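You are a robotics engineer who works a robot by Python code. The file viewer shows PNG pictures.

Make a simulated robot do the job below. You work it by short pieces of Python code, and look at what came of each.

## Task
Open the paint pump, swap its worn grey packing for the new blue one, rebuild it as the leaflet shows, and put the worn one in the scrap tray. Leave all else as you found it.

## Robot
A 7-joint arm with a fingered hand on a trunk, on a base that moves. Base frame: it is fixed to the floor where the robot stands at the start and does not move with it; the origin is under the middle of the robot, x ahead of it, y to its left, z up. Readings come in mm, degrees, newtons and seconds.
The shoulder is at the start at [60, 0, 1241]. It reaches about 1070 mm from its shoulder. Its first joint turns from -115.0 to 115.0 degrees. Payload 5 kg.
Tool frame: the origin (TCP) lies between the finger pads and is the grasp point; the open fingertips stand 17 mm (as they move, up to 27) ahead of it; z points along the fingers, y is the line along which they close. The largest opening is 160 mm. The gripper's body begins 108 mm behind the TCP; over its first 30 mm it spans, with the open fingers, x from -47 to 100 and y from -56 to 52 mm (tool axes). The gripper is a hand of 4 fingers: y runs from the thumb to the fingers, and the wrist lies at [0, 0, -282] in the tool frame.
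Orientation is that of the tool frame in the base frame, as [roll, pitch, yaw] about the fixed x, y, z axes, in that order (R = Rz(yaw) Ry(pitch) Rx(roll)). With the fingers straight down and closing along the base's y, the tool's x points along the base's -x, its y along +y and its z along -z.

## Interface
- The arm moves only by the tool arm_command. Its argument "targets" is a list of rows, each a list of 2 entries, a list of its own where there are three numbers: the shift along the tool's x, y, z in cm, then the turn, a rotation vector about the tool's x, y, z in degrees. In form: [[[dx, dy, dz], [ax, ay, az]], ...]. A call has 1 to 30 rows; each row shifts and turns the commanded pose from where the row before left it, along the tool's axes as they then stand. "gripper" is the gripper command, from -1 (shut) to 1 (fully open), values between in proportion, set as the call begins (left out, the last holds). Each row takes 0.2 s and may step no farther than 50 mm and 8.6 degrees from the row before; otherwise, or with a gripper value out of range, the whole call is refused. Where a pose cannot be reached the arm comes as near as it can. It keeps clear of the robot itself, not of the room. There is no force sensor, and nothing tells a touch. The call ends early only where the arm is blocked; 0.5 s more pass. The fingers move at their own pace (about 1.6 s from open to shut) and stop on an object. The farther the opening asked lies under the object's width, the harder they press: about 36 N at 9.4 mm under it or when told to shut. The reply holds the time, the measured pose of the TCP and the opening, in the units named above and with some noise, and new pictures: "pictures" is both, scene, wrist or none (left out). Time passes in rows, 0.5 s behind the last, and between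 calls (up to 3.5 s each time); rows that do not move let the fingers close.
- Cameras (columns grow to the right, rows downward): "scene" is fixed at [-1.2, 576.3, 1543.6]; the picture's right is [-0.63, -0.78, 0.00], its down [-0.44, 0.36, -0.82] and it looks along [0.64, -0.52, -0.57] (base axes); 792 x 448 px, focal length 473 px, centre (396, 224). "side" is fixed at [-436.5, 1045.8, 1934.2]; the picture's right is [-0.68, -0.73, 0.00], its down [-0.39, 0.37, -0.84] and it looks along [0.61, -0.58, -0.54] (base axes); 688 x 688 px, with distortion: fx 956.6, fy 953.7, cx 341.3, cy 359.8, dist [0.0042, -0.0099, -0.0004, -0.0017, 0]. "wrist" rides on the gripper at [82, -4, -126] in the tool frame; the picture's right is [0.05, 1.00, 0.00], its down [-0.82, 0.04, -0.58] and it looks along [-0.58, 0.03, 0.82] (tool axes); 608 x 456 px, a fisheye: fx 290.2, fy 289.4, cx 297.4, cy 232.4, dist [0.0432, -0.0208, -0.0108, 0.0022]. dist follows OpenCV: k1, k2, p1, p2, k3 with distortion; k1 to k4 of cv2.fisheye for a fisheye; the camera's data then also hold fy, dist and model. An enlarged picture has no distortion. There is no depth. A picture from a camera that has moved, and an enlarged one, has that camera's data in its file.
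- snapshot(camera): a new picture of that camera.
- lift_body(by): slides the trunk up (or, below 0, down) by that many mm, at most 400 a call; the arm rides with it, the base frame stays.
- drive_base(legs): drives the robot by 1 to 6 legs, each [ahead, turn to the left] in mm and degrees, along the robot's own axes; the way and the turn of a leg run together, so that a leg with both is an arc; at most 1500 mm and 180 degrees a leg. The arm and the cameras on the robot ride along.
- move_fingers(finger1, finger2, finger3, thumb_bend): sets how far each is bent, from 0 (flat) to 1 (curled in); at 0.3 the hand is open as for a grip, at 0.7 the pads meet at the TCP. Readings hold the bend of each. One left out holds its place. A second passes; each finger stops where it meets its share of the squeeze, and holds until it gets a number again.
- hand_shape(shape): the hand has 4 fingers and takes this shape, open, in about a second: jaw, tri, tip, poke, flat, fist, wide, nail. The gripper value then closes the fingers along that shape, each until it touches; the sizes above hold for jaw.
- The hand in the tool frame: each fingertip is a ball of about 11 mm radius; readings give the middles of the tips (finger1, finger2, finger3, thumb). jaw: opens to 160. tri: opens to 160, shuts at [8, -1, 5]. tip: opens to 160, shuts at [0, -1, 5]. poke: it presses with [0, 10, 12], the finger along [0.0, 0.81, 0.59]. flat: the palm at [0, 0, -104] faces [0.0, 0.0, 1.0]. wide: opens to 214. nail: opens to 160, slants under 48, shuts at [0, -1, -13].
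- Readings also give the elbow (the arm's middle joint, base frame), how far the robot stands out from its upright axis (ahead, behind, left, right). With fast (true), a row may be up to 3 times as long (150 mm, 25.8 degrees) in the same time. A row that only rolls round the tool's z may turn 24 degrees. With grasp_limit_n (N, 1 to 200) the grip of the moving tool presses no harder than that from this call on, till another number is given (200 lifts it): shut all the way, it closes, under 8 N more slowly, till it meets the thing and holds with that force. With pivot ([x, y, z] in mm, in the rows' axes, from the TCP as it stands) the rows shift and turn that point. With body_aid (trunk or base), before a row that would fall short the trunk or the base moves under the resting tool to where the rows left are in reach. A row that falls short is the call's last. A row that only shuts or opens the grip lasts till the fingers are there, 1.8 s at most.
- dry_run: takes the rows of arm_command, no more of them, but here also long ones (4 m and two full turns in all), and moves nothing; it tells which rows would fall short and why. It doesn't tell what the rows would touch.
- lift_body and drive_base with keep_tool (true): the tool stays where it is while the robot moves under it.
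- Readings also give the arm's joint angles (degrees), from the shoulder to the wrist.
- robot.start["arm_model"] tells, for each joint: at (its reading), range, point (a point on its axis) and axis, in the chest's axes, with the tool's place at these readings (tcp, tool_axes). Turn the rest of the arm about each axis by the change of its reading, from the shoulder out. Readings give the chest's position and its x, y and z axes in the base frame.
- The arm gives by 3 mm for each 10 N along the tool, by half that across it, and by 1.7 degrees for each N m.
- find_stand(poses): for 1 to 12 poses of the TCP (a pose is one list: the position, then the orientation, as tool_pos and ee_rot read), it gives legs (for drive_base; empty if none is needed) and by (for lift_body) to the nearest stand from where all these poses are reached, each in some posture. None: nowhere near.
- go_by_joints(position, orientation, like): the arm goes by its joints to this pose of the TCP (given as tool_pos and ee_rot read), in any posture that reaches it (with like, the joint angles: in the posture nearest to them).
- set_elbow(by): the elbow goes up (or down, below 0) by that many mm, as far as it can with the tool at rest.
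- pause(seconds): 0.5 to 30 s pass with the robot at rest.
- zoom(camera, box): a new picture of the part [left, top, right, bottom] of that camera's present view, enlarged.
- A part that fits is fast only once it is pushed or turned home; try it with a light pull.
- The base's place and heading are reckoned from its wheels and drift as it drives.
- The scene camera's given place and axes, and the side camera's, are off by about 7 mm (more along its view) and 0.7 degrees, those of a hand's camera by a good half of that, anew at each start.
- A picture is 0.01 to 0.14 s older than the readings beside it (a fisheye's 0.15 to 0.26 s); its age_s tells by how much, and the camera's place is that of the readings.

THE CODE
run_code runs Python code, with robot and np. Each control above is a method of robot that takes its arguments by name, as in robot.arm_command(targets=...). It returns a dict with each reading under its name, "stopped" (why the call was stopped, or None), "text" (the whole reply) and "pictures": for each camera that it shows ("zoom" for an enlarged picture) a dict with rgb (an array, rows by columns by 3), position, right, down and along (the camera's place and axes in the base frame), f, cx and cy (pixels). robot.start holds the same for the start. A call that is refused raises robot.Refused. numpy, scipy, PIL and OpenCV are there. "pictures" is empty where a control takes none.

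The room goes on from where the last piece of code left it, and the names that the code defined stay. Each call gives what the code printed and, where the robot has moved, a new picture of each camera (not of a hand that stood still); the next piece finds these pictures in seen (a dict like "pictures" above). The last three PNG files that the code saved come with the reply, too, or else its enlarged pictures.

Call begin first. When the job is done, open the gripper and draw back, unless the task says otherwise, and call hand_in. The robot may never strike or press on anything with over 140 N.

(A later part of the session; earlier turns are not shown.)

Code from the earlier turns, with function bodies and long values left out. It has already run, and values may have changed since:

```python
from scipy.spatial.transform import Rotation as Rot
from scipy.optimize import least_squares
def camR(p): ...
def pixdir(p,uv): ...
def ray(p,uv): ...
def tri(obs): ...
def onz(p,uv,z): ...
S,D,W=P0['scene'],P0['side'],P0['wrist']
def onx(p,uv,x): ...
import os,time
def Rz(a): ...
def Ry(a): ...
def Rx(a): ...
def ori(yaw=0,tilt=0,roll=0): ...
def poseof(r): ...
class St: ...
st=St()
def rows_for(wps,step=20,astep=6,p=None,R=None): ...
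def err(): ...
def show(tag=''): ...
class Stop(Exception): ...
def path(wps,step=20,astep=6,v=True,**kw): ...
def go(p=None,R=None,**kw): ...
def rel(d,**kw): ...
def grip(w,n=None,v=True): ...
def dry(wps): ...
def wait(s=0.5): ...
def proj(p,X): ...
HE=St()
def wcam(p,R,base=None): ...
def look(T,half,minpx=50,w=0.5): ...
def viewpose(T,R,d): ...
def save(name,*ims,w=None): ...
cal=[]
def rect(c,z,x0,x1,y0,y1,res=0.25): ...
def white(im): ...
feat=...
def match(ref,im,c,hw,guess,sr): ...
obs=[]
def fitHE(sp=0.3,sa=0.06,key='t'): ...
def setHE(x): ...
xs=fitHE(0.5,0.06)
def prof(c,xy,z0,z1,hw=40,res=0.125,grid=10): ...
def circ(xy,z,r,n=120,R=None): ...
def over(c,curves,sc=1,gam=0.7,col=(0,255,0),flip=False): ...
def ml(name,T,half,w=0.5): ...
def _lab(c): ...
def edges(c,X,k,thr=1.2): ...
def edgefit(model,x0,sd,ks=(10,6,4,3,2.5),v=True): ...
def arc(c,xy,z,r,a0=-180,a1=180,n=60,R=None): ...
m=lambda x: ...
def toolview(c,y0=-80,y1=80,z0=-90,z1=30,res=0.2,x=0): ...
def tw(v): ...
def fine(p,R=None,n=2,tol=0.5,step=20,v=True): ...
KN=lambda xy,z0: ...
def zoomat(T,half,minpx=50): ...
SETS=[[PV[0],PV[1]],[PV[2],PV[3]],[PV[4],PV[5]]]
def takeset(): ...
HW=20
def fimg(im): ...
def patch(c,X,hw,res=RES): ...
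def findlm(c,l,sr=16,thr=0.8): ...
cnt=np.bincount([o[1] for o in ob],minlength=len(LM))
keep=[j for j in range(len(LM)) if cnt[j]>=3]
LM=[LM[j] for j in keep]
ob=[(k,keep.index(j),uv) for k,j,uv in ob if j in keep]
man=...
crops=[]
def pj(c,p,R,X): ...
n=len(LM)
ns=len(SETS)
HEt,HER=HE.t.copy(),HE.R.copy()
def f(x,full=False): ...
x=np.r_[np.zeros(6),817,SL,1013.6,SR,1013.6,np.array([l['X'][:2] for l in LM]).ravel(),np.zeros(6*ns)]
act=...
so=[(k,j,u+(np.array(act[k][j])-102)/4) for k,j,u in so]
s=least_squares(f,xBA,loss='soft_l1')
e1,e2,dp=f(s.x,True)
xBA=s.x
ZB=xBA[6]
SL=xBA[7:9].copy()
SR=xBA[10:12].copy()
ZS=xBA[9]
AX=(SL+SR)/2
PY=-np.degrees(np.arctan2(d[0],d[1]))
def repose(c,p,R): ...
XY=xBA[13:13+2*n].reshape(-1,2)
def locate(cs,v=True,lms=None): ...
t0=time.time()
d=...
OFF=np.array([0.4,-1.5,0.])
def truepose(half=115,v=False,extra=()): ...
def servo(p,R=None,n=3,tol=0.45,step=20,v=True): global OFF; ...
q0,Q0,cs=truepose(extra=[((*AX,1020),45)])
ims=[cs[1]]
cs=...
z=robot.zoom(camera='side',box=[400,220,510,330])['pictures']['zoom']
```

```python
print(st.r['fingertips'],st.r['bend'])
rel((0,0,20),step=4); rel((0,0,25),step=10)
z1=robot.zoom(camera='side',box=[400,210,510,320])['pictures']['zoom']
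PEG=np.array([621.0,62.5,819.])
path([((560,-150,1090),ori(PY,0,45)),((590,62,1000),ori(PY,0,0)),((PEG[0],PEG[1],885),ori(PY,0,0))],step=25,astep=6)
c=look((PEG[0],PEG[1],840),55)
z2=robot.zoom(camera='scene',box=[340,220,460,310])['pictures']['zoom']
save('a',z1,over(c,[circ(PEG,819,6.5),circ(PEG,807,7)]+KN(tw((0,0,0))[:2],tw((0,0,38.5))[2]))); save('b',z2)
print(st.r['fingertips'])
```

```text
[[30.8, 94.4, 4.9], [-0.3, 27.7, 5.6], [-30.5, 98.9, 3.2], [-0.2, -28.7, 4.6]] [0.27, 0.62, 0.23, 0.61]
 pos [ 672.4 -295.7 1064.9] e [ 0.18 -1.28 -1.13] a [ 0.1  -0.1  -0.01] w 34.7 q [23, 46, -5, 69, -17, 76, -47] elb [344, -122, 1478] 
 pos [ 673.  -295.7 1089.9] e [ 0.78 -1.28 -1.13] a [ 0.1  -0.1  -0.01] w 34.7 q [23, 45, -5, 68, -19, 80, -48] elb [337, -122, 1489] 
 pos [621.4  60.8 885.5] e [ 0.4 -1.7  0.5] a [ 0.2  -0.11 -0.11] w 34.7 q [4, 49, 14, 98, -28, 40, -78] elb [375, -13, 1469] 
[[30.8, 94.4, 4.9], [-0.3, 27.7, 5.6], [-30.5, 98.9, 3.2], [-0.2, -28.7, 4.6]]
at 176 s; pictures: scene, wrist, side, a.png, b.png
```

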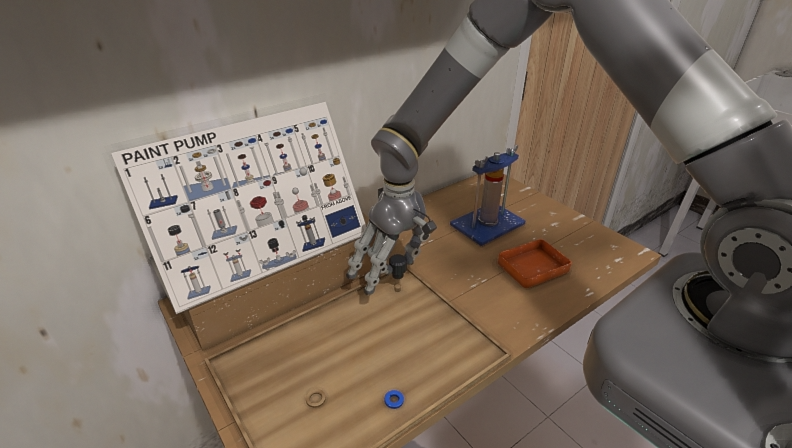

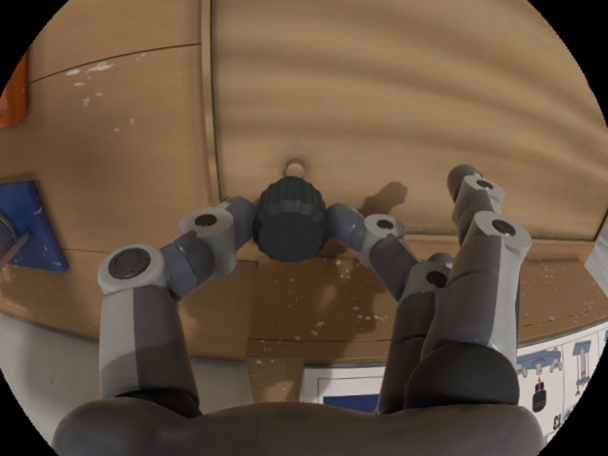

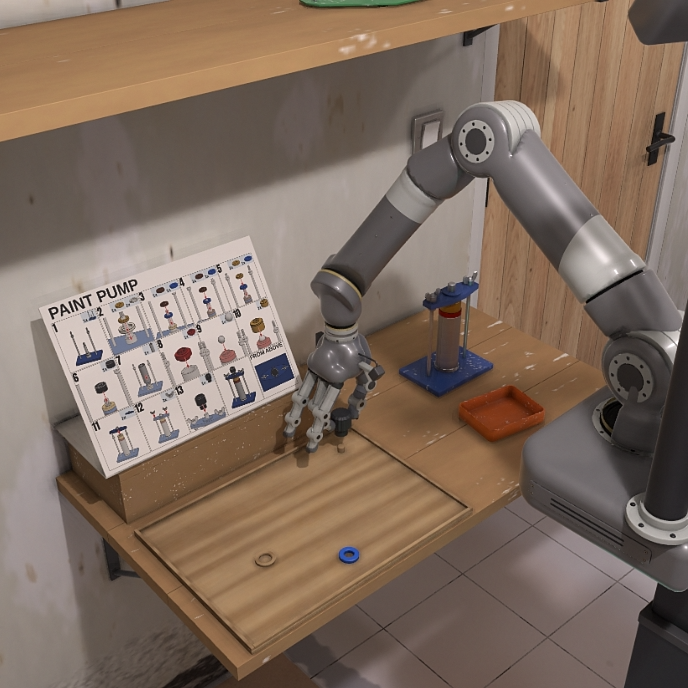

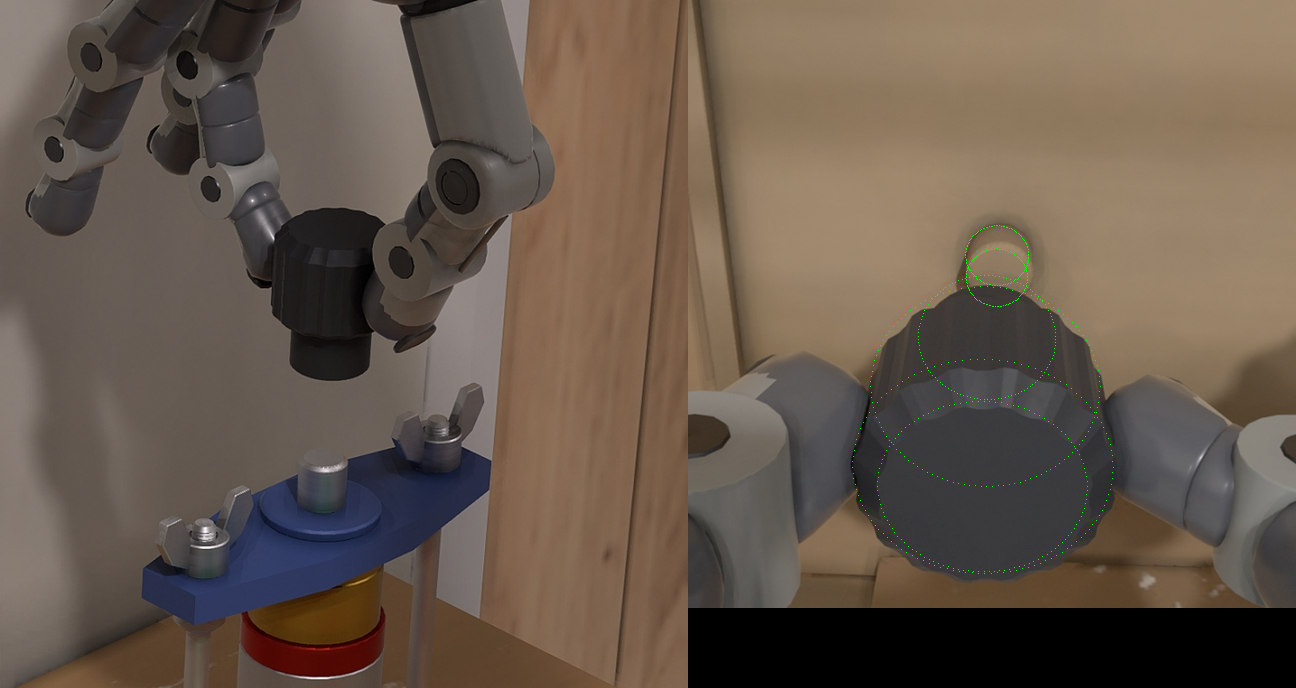

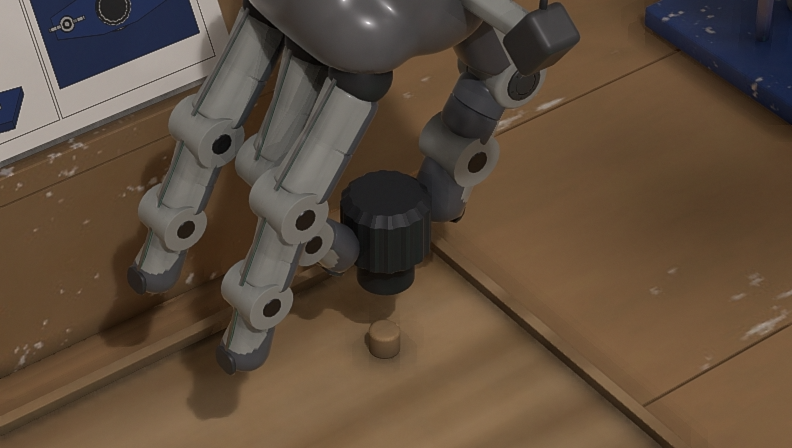

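```python
go(None,ori(25,0,0),astep=5)
FX={'side':St(),'scene':St()}
for k,c in (('side',D),('scene',S)):
    FX[k].p=np.array(c['position'],float); u,_,vt=np.linalg.svd(camR(c)); FX[k].R=u@vt; FX[k].base={a:b for a,b in c.items() if a!='rgb'}
def fcam(name,c):
    c=dict(c); R=FX[name].R; c.update(position=FX[name].p,right=R[:,0],down=R[:,1],along=R[:,2]); c['name']=name; return c
def fz(name,T,half):
    b=fcam(name,FX[name].base); uv=proj(b,T)[0]; Wd,Ht=(688,688) if name=='side' else (792,448)
    h=max(b['f']*half/np.linalg.norm(np.array(T)-b['position']),45 if name=='side' else 30); w=h*Wd/Ht
    u=np.clip(uv[0],w,Wd-w); v=np.clip(uv[1],h,Ht-h)
    return fcam(name,robot.zoom(camera=name,box=[int(u-w),int(v-h),int(u-w)+int(2*w),int(v-h)+int(2*h)])['pictures']['zoom'])
FZ={k:[fz(k,(*AX,817),100),fz(k,(*AX,1010),70),fz(k,PEG,60),fz(k,(403.5,248.7,815),60),fz(k,(420,-450,800),110)] for k in FX}
for k in FX: print(k,[round(c['f']) for c in FZ[k]])
save('a',over(FZ['side'][0],[l['X'][None] for l in LM]),over(FZ['side'][1],[np.array([[*q,ZS]]) for q in (SL,SR)]))
save('b',over(FZ['scene'][0],[l['X'][None] for l in LM]),over(FZ['scene'][1],[np.array([[*q,ZS]]) for q in (SL,SR)]))
save('c',*[over(c,[np.array([PEG]),np.array([[403.5,248.7,815.3]])])[:448,x:x+448] if i>1 else over(c,[np.array([PEG]),np.array([[403.5,248.7,815.3]])])[120:568,120:568] for i,(c,x) in enumerate([(FZ['side'][2],0),(FZ['side'][3],0),(FZ['scene'][2],172),(FZ['scene'][3],172)])])
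```

```text
pos [621.2  62.2 885. ] e [ 0.2 -0.3  0. ] a [ 0.17 -0.14 -0.3 ] w 34.7 q [9, 50, 20, 99, -36, 42, -100] elb [379, -34, 1464] 
side [7132, 7290, 7284, 7284, 6489]
scene [2973, 3531, 3531, 3344, 2734]
at 177 s; pictures: scene, wrist, side, a.png, b.png, c.png
```

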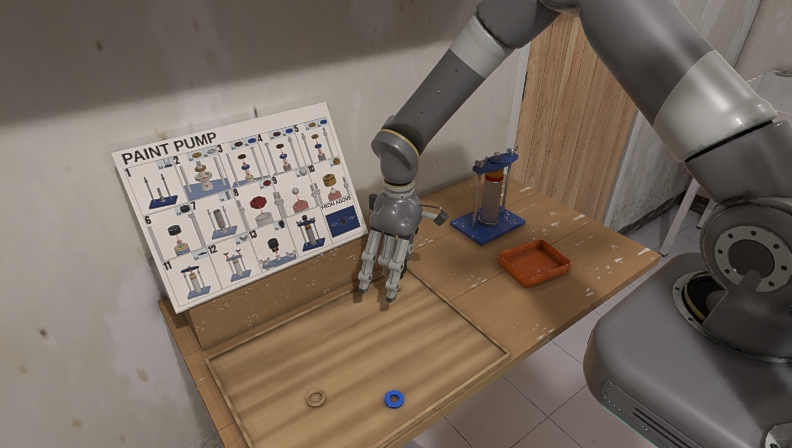

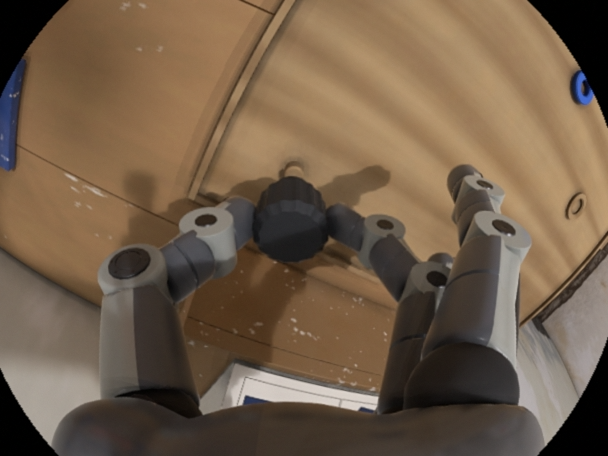

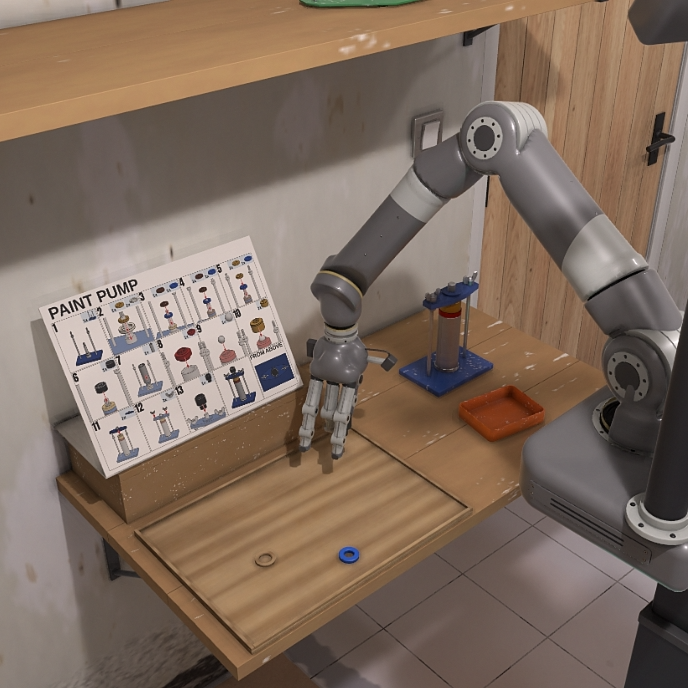

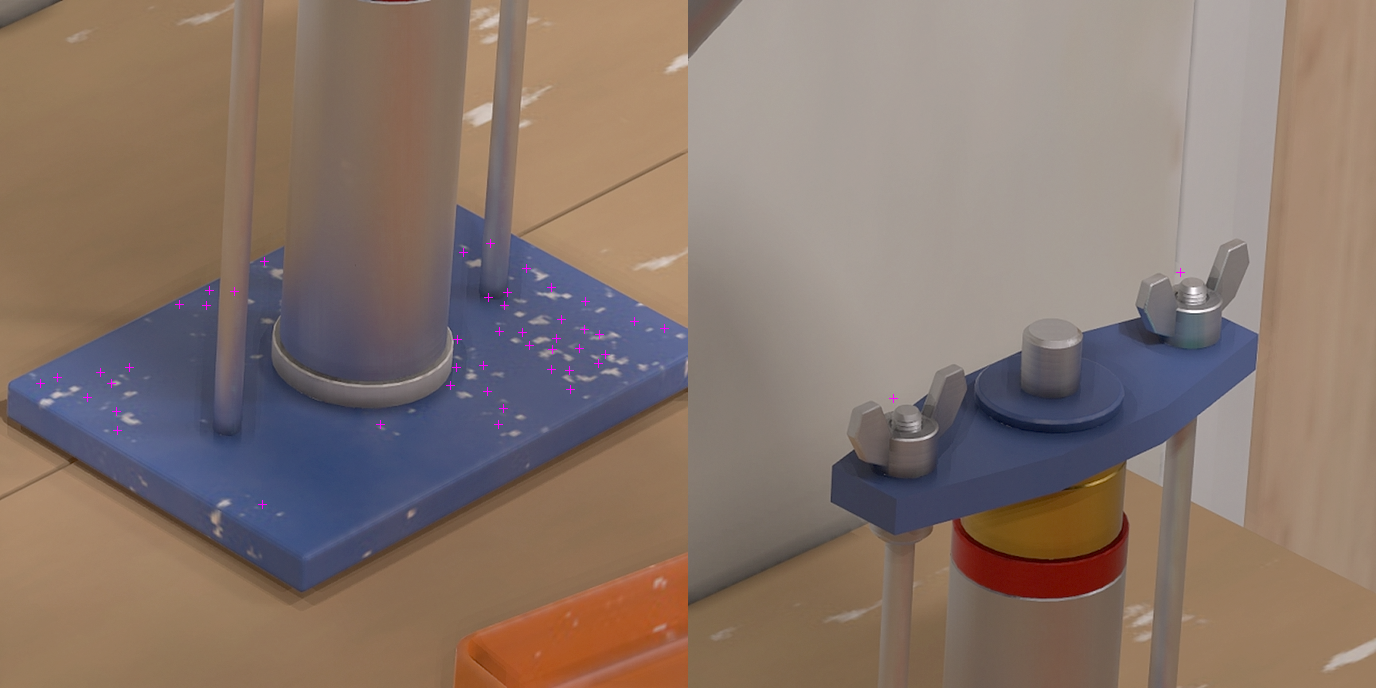

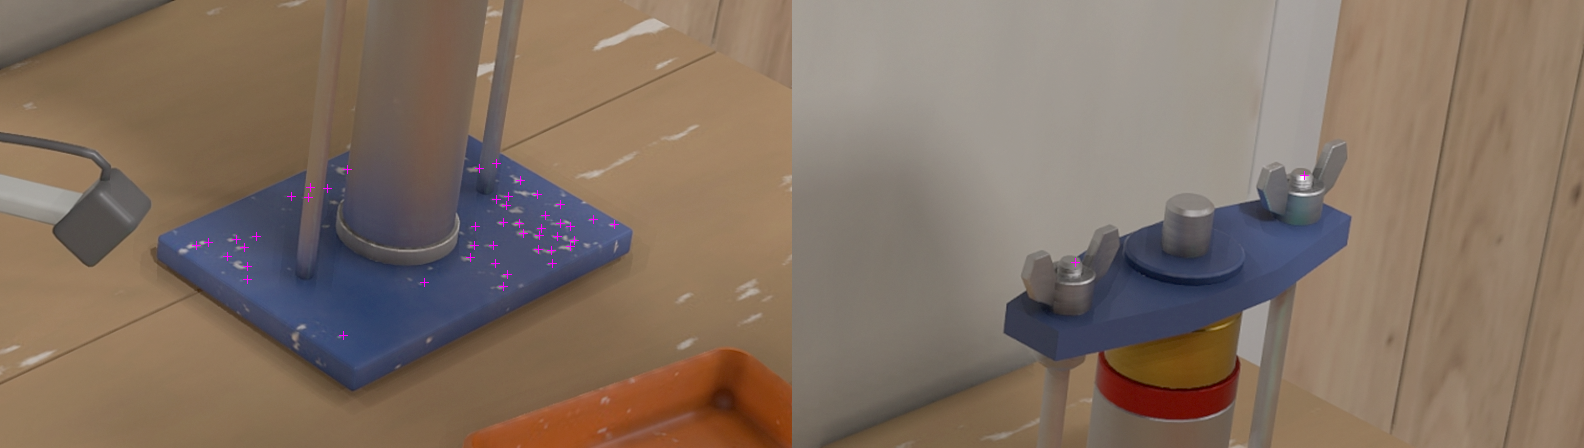

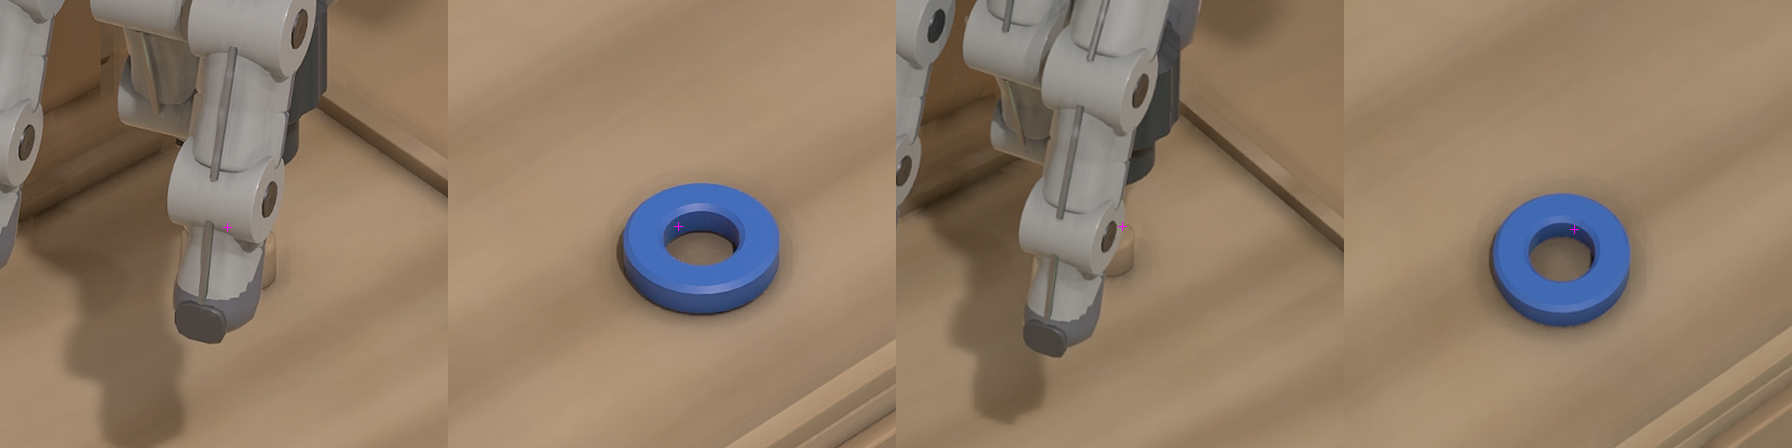

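```python
BLUE=np.array([403.5,248.7,815.3])
TL=[]
for j in range(len(feat)):
    X=np.r_[xs[7+2*j:9+2*j],xs[6]]
    k=1; uv=[o[2] for o in obs if o[0]==k and o[1]==j]
    if not uv: continue
    c=wcam(cal[k]['tp']+xs[7+2*len(feat)+6*k:][:3],cal[k]['tR'],cal[k]); Xr=onz(c,uv[0],xs[6])
    TL.append({'X':X,'t':patch(c,Xr,22,0.5)[0],'res':0.5})
MAN={'side':[(1,(*SL,ZS),(219,409)),(1,(*SR,ZS),(505,283)),(3,BLUE,(373,354))],'scene':[(1,(*SL,ZS),(277,261)),(1,(*SR,ZS),(510,173)),(3,BLUE,(390,250))]}
for k in FX:
    p0,R0=FX[k].p.copy(),FX[k].R.copy(); o=[(i,np.array(X,float),np.array(uv,float),0.7 if i==1 else 2.) for i,X,uv in MAN[k]]
    for it in range(2):
        def g(x):
            R=Rot.from_rotvec(x[3:],degrees=True).as_matrix()@R0
            return np.r_[np.concatenate([(pj(FZ[k][i],p0+x[:3],R,X)-uv)/w for i,X,uv,w in o]),x[:3]/7,x[3:]/0.7]
        s=least_squares(g,np.zeros(6),loss='soft_l1'); FX[k].p=p0+s.x[:3]; FX[k].R=Rot.from_rotvec(s.x[3:],degrees=True).as_matrix()@R0
        FZ[k]=[fcam(k,c) for c in FZ[k]]; print(k,len(o),s.x,s.fun[:6],np.median(abs(s.fun)))
        if it==0:
            o+=[(0,l['X'],u,0.5) for l in LM for u in [findlm(FZ[k][0],l,thr=0.75)] if u is not None]
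            o+=[(4,l['X'],u,3.) for l in TL for u in [findlm(FZ[k][4],l,thr=0.75)] if u is not None]
    print(s.fun[-20:-6])
go(None,ori(-10,0,0),astep=5,v=False) if False else None
save('a',over(FZ['side'][1],[circ(q,ZS,2.8) for q in (SL,SR)]+[circ(AX,1018.5,7),circ(AX,1002,8),circ(AX,1002,19.5),circ(AX,999,20)],1.3),over(FZ['side'][3],[circ(BLUE,815.3,16),circ(BLUE,815.3,9.2),circ(BLUE,808.3,17)],1.3))
```

```text
side 3 [-1.4   4.75 -0.71 -0.   -0.25 -0.04] [ 0.28  0.18 -0.22 -0.21 -0.18  0.08] 0.18965084890316833
side 45 [-1.48  4.9   2.11  0.12 -0.28 -0.1 ] [ 0.01  0.5  -1.14 -1.07  2.17  0.73] 0.12417862138778446
[-0.12 -0.   -0.4  -0.06  0.16  0.05 -0.04  0.23  0.14  0.19 -0.29  0.39  0.07  0.31]
scene 3 [ 3.62 -9.88 -4.72  0.12 -0.12  0.02] [ 0.8   0.32 -0.67 -0.28 -0.17 -0.09] 0.300392516512196
scene 57 [ 8.37 -7.42 -2.98  0.02  0.19 -0.12] [ 1.16 -1.47 -1.2  -1.6   0.49 -0.06] 0.16221178774205214
[-0.07  0.18  0.1   0.16  0.18  0.01  0.11  0.13  0.16  0.17  0.26  0.17  0.26  0.16]
at 177 s; pictures: a.png
```

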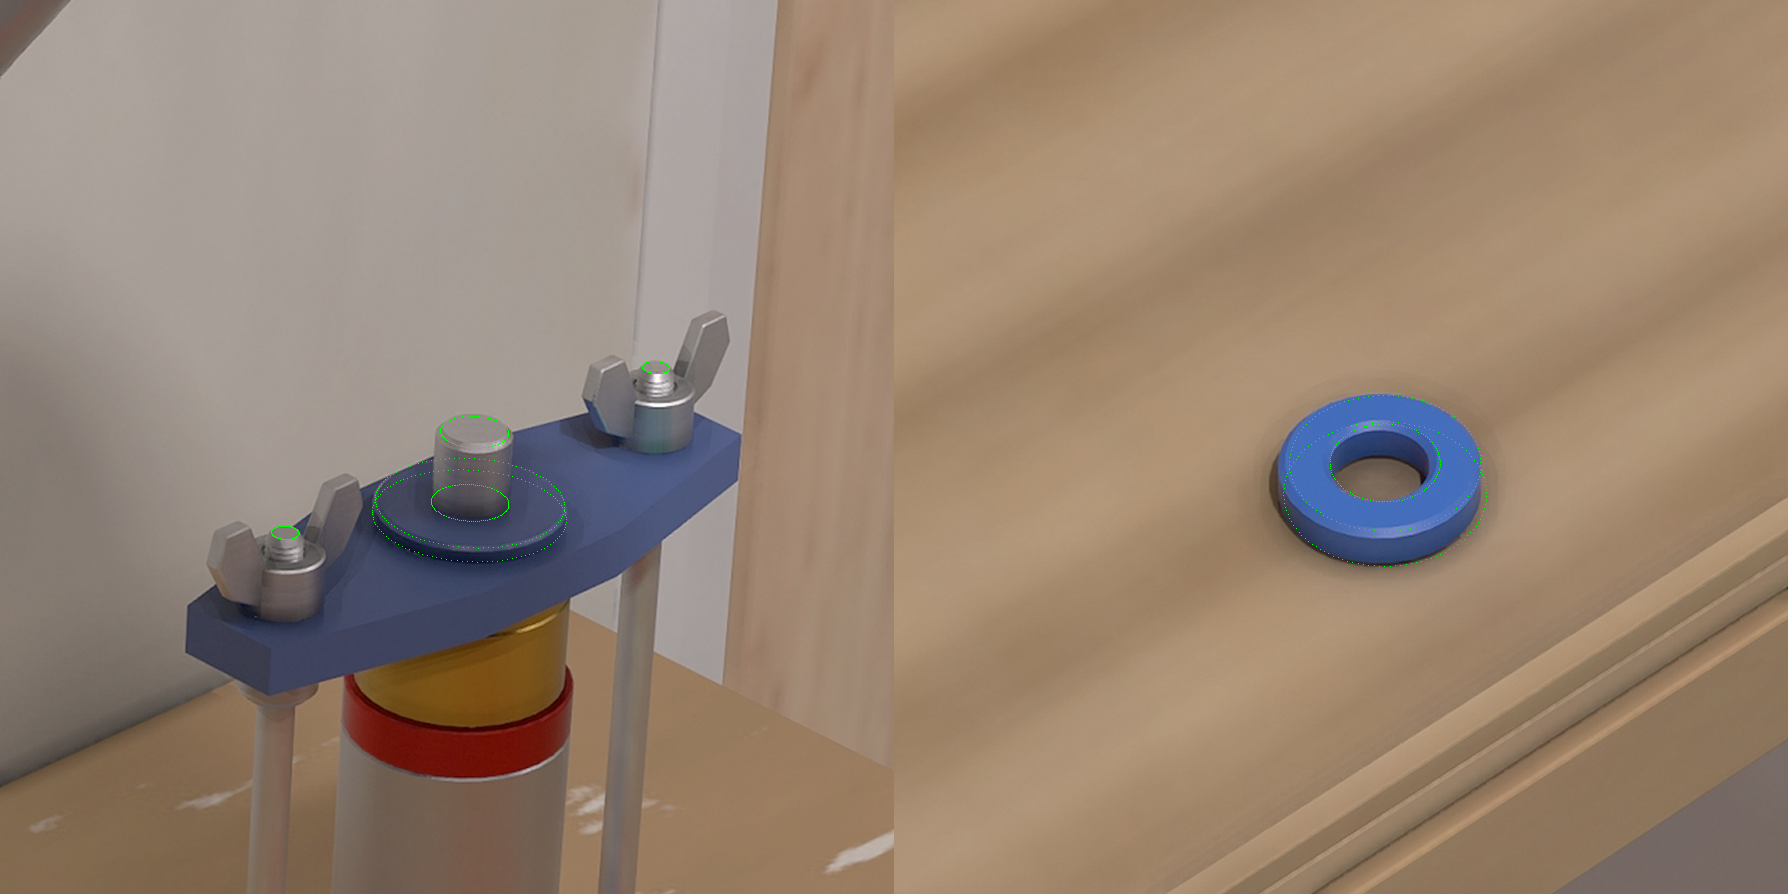

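```python
p,R=poseof(st.r)
print('leaflet corner',tri([(fcam('side',D),(303,385)),(fcam('scene',S),(369,232)),(wcam(p,R),(236,361))]))
def tiltR(a,b): return Rot.from_rotvec([a,b,0],degrees=True).as_matrix()
def parts(c,o,Rp,spec):
    "spec: ('c',z,r) full circle, ('f',z,r[,half]) front arc, ('b',z,r[,half]) back arc, ('s',z0,z1,r) silhouettes"
    cl=Rp.T@(c['position']-o); az=np.arctan2(cl[1],cl[0]); dist=np.hypot(cl[0],cl[1]); out=[]
    for s in spec:
        if s[0] in 'cfb':
            h=np.radians(180 if s[0]=='c' else (s[3] if len(s)>3 else 80)); a=az+(np.pi if s[0]=='b' else 0)+np.linspace(-h,h,int(20+h*16))
            out.append(np.c_[s[2]*np.cos(a),s[2]*np.sin(a),np.full(len(a),s[1])]@Rp.T+o)
        elif s[0]=='s' and dist>s[3]*1.2:
            for sg in (-1,1):
                a=az+sg*np.arccos(s[3]/dist); z=np.linspace(s[1],s[2],25)
                out.append(np.c_[np.full(25,s[3]*np.cos(a)),np.full(25,s[3]*np.sin(a)),z]@Rp.T+o)
    return out
def fitpart(cs,spec,o,sd=(2,2,2,2,2),ks=(8,5,3,2.5),t0=(0,0),v=True):
    sp=spec if isinstance(spec[0],list) else [spec]*len(cs)
    m=lambda x:[(c,X) for c,s in zip(cs,sp) for X in parts(c,x[:3],tiltR(*x[3:5]),s)]
    x=edgefit(m,[*o,*t0],sd,ks,v=v)
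    return x,[over(c,parts(c,x[:3],tiltR(*x[3:5]),s)) for c,s in zip(cs,sp)]
def crop(im,w=608):
    h,W_=im.shape[:2]; a=max(0,(W_-w)//2); b=max(0,(h-w)//2); return im[b:b+w,a:a+w]
def three(T,half=45,w=0.5,names=('side','scene')): return [look(T,half,w=w)]+[fz(n,T,half) for n in names]
go(None,ori(5,0,0),astep=5)
cs=three((PEG[0],PEG[1],850),50)
KNOB=[('c',49,15.3),('s',21,44,19.5),('f',0.3,12.9,70),('s',1,10,13),('b',44.5,19.4)]
x,ims=fitpart(cs,KNOB,tw((-1,0,38)))
print('in tool',cs[0]['tR'].T@(x[:3]-cs[0]['tp']))
save('a',*[crop(over(c,parts(c,x[:3],tiltR(*x[3:5]),KNOB)+[circ(PEG,819,6.5),circ(PEG,807,7)])) for c in cs])
```

```text
leaflet corner (array([717.94,  69.46, 916.36]), [1.4, 2.3, 1.3])
 pos [621.7  62.4 884.1] e [ 0.7 -0.1 -0.9] a [ 0.1   0.01 -0.3 ] w 34.7 q [6, 49, 16, 98, -31, 41, -84] elb [379, -22, 1466] 
fit [621.87  62.37 849.41  -0.63  -1.46] inl 246/753 med 1.29
in tool [-0.1  -0.15 34.59]
at 179 s; pictures: scene, wrist, side, a.png
```

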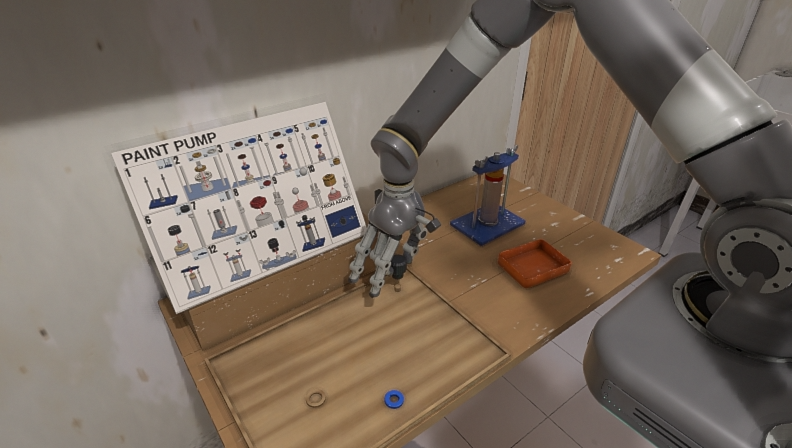

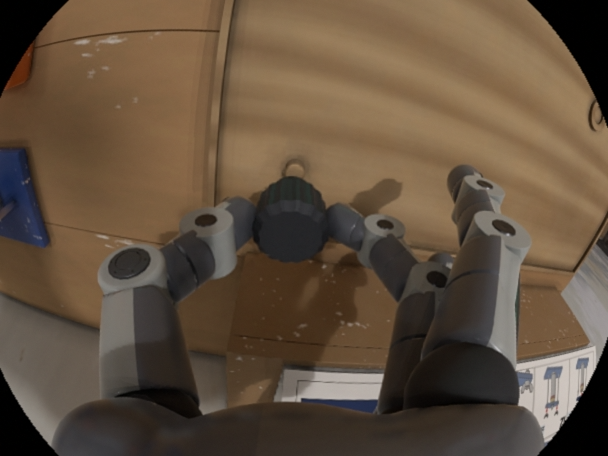

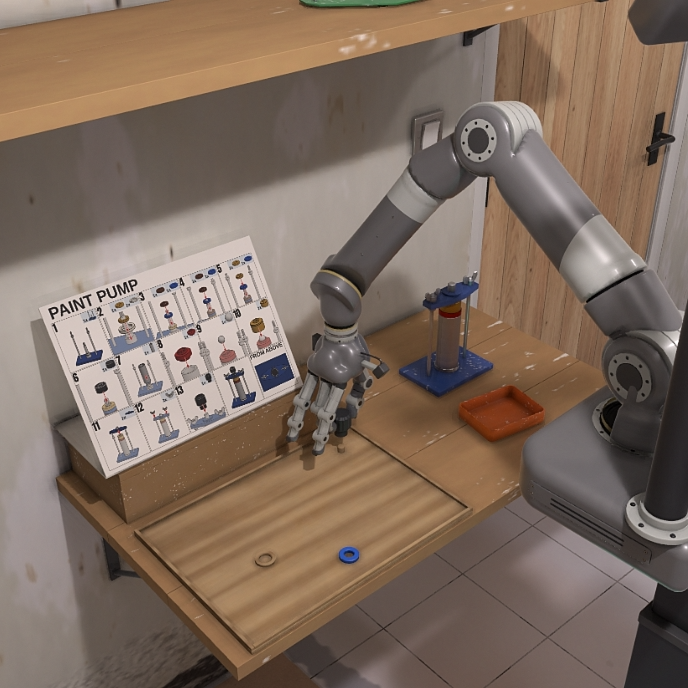

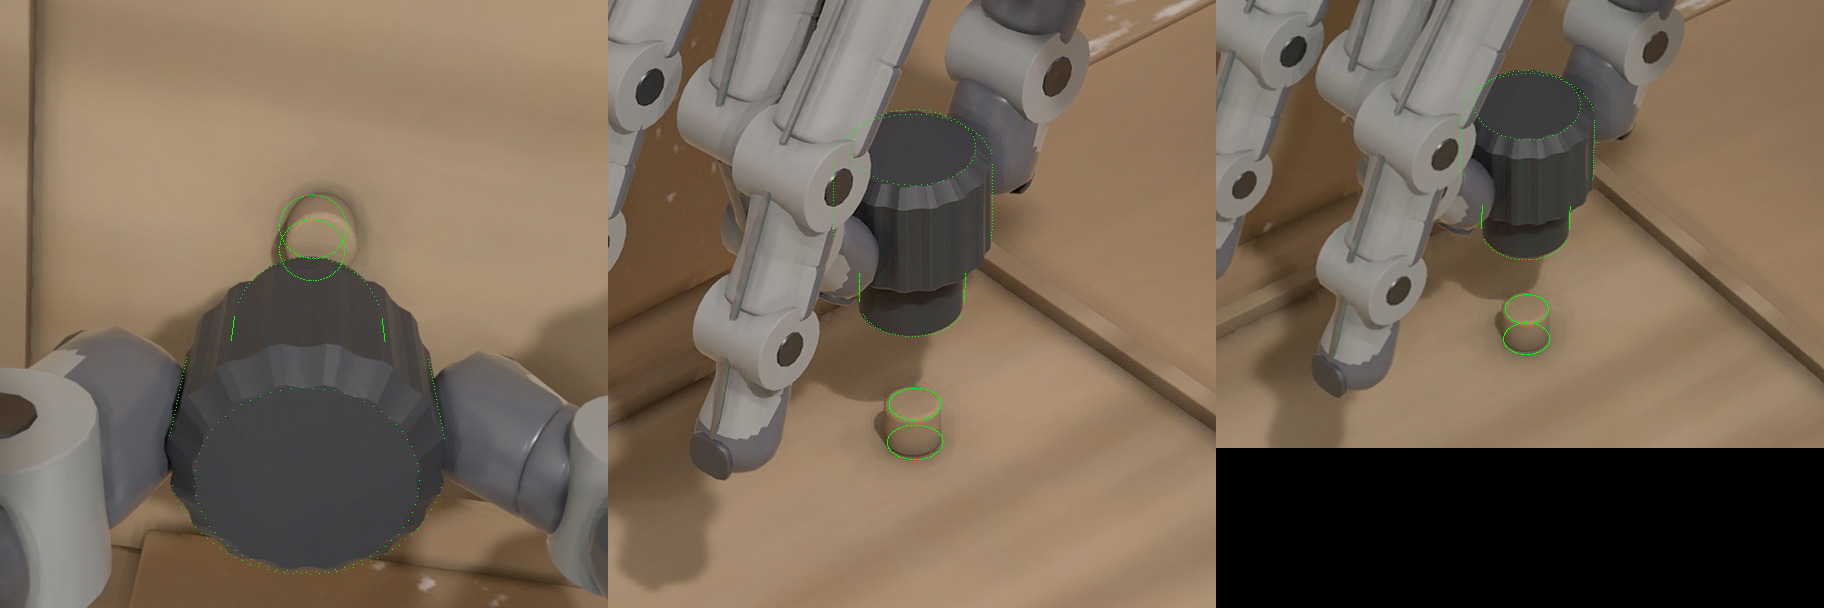

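```python
def shifted(c,d):
    _lab(c); c2=dict(c); c2['position']=c['position']+d; return c2
def joint(cs,items,wsd=0.8,ks=(8,5,3,2.5),v=True,w0=(0,0,0)):
    "items: (spec or list of specs, origin, sd[5], tilt0); first camera is the wrist; returns wrist offset, poses, overlays"
    def m(x):
        cc=[shifted(cs[0],x[:3])]+cs[1:]; out=[]
        for i,it in enumerate(items):
            y=x[3+5*i:8+5*i]; sp=it[0] if isinstance(it[0][0],list) else [it[0]]*len(cs)
            for c,s in zip(cc,sp): out+=[(c,X) for X in parts(c,y[:3],tiltR(*y[3:]),s)]
        return out
    x0=np.concatenate([w0]+[np.r_[it[1],it[3] if len(it)>3 else (0,0)] for it in items]); sd=np.concatenate([[wsd]*3]+[it[2] for it in items])
    x=edgefit(m,x0,sd,ks,v=v); cc=[shifted(cs[0],x[:3])]+cs[1:]; mm=m(x)
    ims=[crop(over(c,[X for c2,X in mm if c2['rgb'] is c['rgb']])) for c in cc]
    return x[:3],x[3:].reshape(-1,5),ims
PEGS=[('f',0,7,85),('s',1,11,7),('c',11.7,6.6)]
KNOB=[('c',49,15.6),('s',21,44,19.5),('f',0.3,12.9,70),('b',44.5,19.4)]
w,P,ims=joint(cs,[(KNOB,x[:3],[2,2,2,2,2]),(PEGS,(621,62.5,807.3),[.5,.5,.3,.01,.01])],ks=(12,8,5,3,2.5))
save('a',*ims)
```

```text
fit [  2.4   -2.18  -1.   625.2   59.76 846.36  -0.8   -1.33 622.24  61.91 806.59  -0.    -0.  ] inl 582/1092 med 0.67
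at 179 s; pictures: a.png
```

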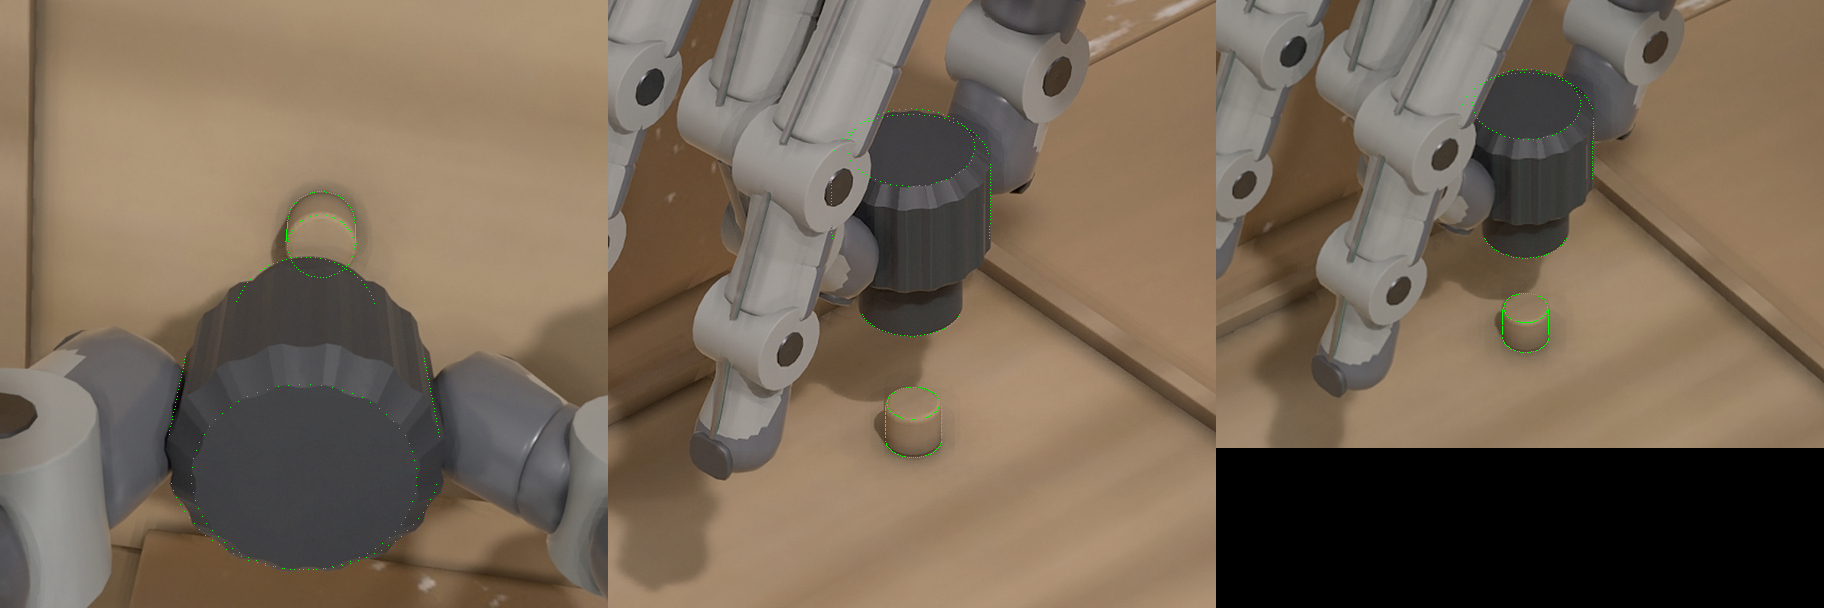

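```python
def edgefit(model,x0,sd,ks=(10,6,4,3,2.5),v=True):
    x0=np.array(x0,float); x=x0.copy(); sd=np.array(sd,float)
    for k in ks:
        E=[edges(c,X,k) for c,X in model(x)]
        def e(x): return np.concatenate([(((proj(c,X)-q)*n).sum(1))[ok] for (c,X),(q,n,ok) in zip(model(x),E)])
        fs=max(0.7,k/5); r=e(x); J=np.stack([(e(x+np.eye(len(x))[i]*0.02)-r)/0.02 for i in range(len(x))],1); d=np.zeros(len(x))
        for it in range(25):
            rr=r+J@d; f_=max(fs,k*0.8**it); w=1/(1+(rr/f_)**2)/12
            d=np.linalg.solve(J.T@(J*w[:,None])+np.diag(1/sd**2),-J.T@(w*r)-(x-x0)/sd**2)
        x=x+d
    r=e(x)
    if v: print('fit',x,'inl %d/%d'%((abs(r)<1).sum(),sum(len(q[2]) for q in E)),'med %.2f'%np.median(abs(r)))
    return x
PEG=np.array([621.6,62.2,819.])
rel((-2.6,2.2,-23),step=6)
cs=three((PEG[0],PEG[1],835),50)
w,P,ims=joint(cs,[(KNOB,tw((-1,-0.3,37)),[1.5,1,0.7,2,2],(-0.8,-1.3)),(PEGS,(*PEG[:2],807),[.5,.5,.3,.01,.01])],ks=(12,8,5,3,2.5))
print(P[0]-P[1], cs[0]['tR'].T@(P[0,:3]-cs[0]['tp']-w))
save('a',*ims)
```

```text
pos [619.5  62.1 862.9] e [ 1.1 -2.6  0.9] a [ 0.01 -0.1   0.  ] w 34.7 q [5, 51, 15, 98, -31, 38, -82] elb [385, -21, 1452] 
fit [ -0.09   0.53  -0.42 620.43  62.51 825.65  -0.74  -0.98 621.89  62.38 807.06  -0.     0.  ] inl 457/1092 med 0.84
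[-1.47  0.13 18.59 -0.74 -0.98] [-1.06 -0.01 37.13]
at 180 s; pictures: scene, wrist, side, a.png
```

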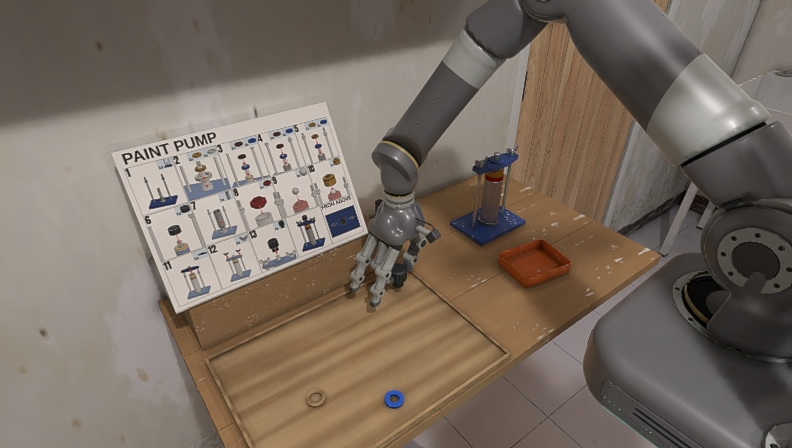

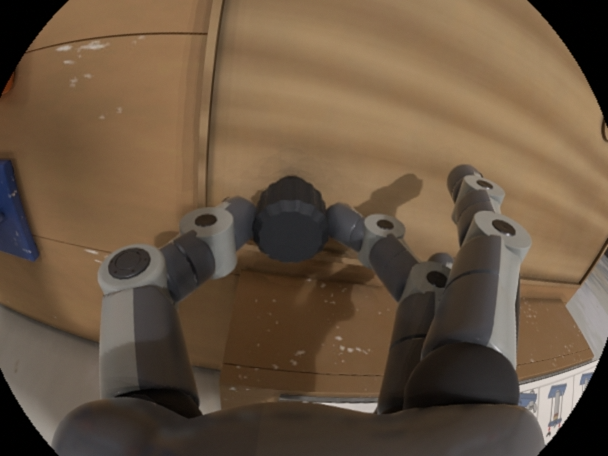

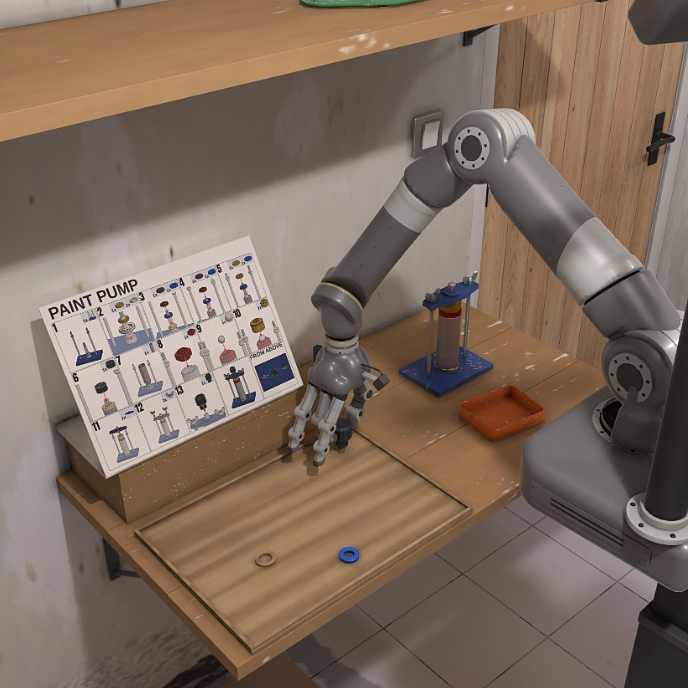

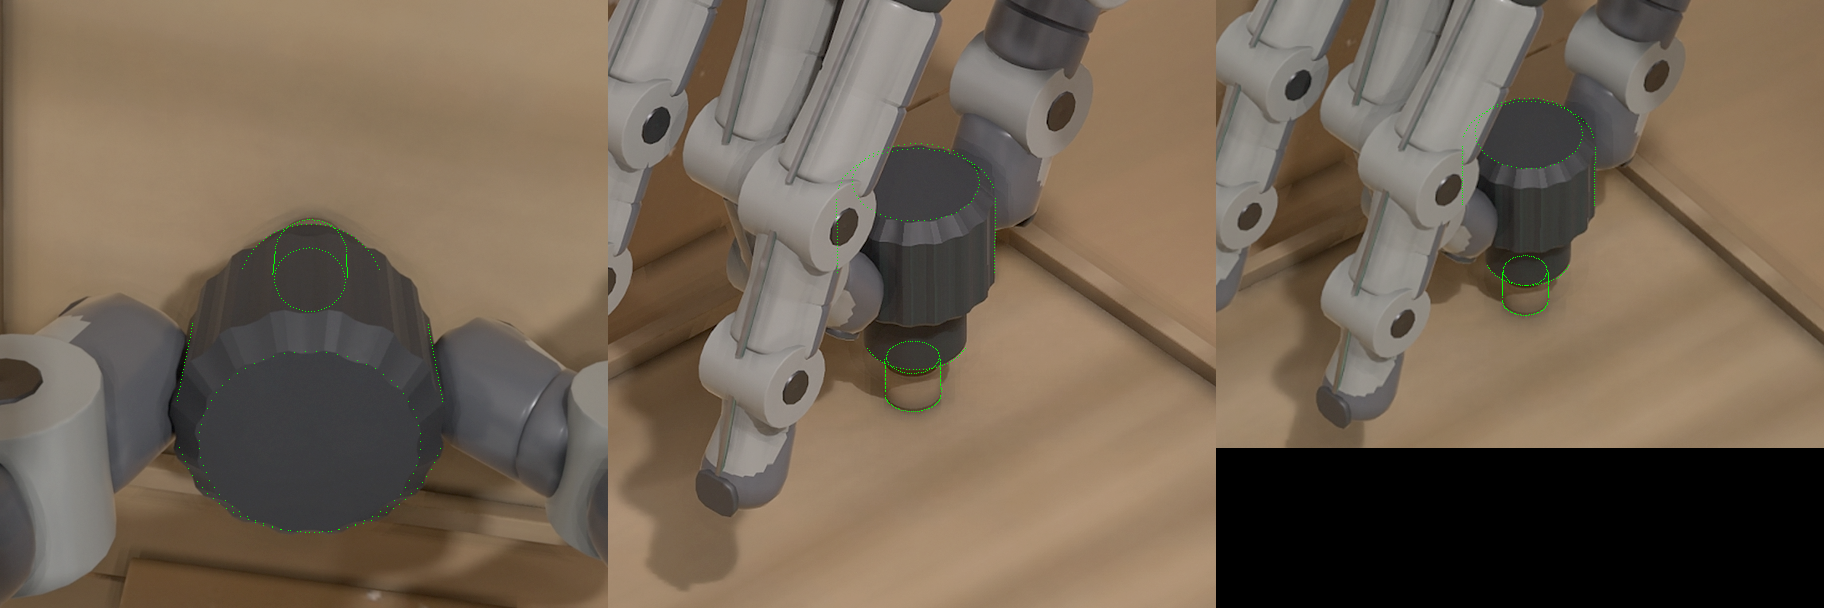

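```python
rel((1.3,-0.1,-3),step=3)
for i in range(4):
    rel((0,0,-3.8),step=2)
cs=three((PEG[0],PEG[1],825),50)
w,P,ims=joint(cs,[(KNOB,tw((-1,-0.3,37)),[1.5,1,0.7,2,2],(-0.8,-1.3))],ks=(12,8,5,3,2.5))
save('a',*ims)
```

```text
pos [619.5  63.4 857.3] e [-0.2 -1.2 -1.7] a [ 0.01 -0.1   0.  ] w 34.7 q [5, 52, 15, 98, -31, 38, -82] elb [389, -16, 1452] 
 pos [620.5  63.8 855.1] e [ 0.8 -0.8 -0.1] a [ 0.01 -0.1   0.  ] w 34.7 q [5, 52, 15, 98, -31, 38, -82] elb [390, -17, 1449] 
 pos [620.9  62.7 850.6] e [ 1.2 -1.9 -0.8] a [ 0.01 -0.1   0.  ] w 34.7 q [5, 53, 14, 98, -31, 37, -82] elb [393, -19, 1445] 
 pos [618.7  62.2 847.5] e [-1.  -2.4 -0.1] a [ 0.01 -0.1   0.  ] w 34.7 q [5, 53, 14, 98, -31, 37, -82] elb [392, -20, 1441] 
 pos [620.5  63.4 843.9] e [ 0.8 -1.2  0.1] a [ 0.01 -0.1   0.  ] w 34.7 q [5, 54, 14, 97, -31, 37, -82] elb [394, -18, 1441] 
fit [  0.61  -0.13   0.14 622.15  62.8  807.52  -0.6   -1.12] inl 311/603 med 0.71
at 185 s; pictures: scene, wrist, side, a.png
```

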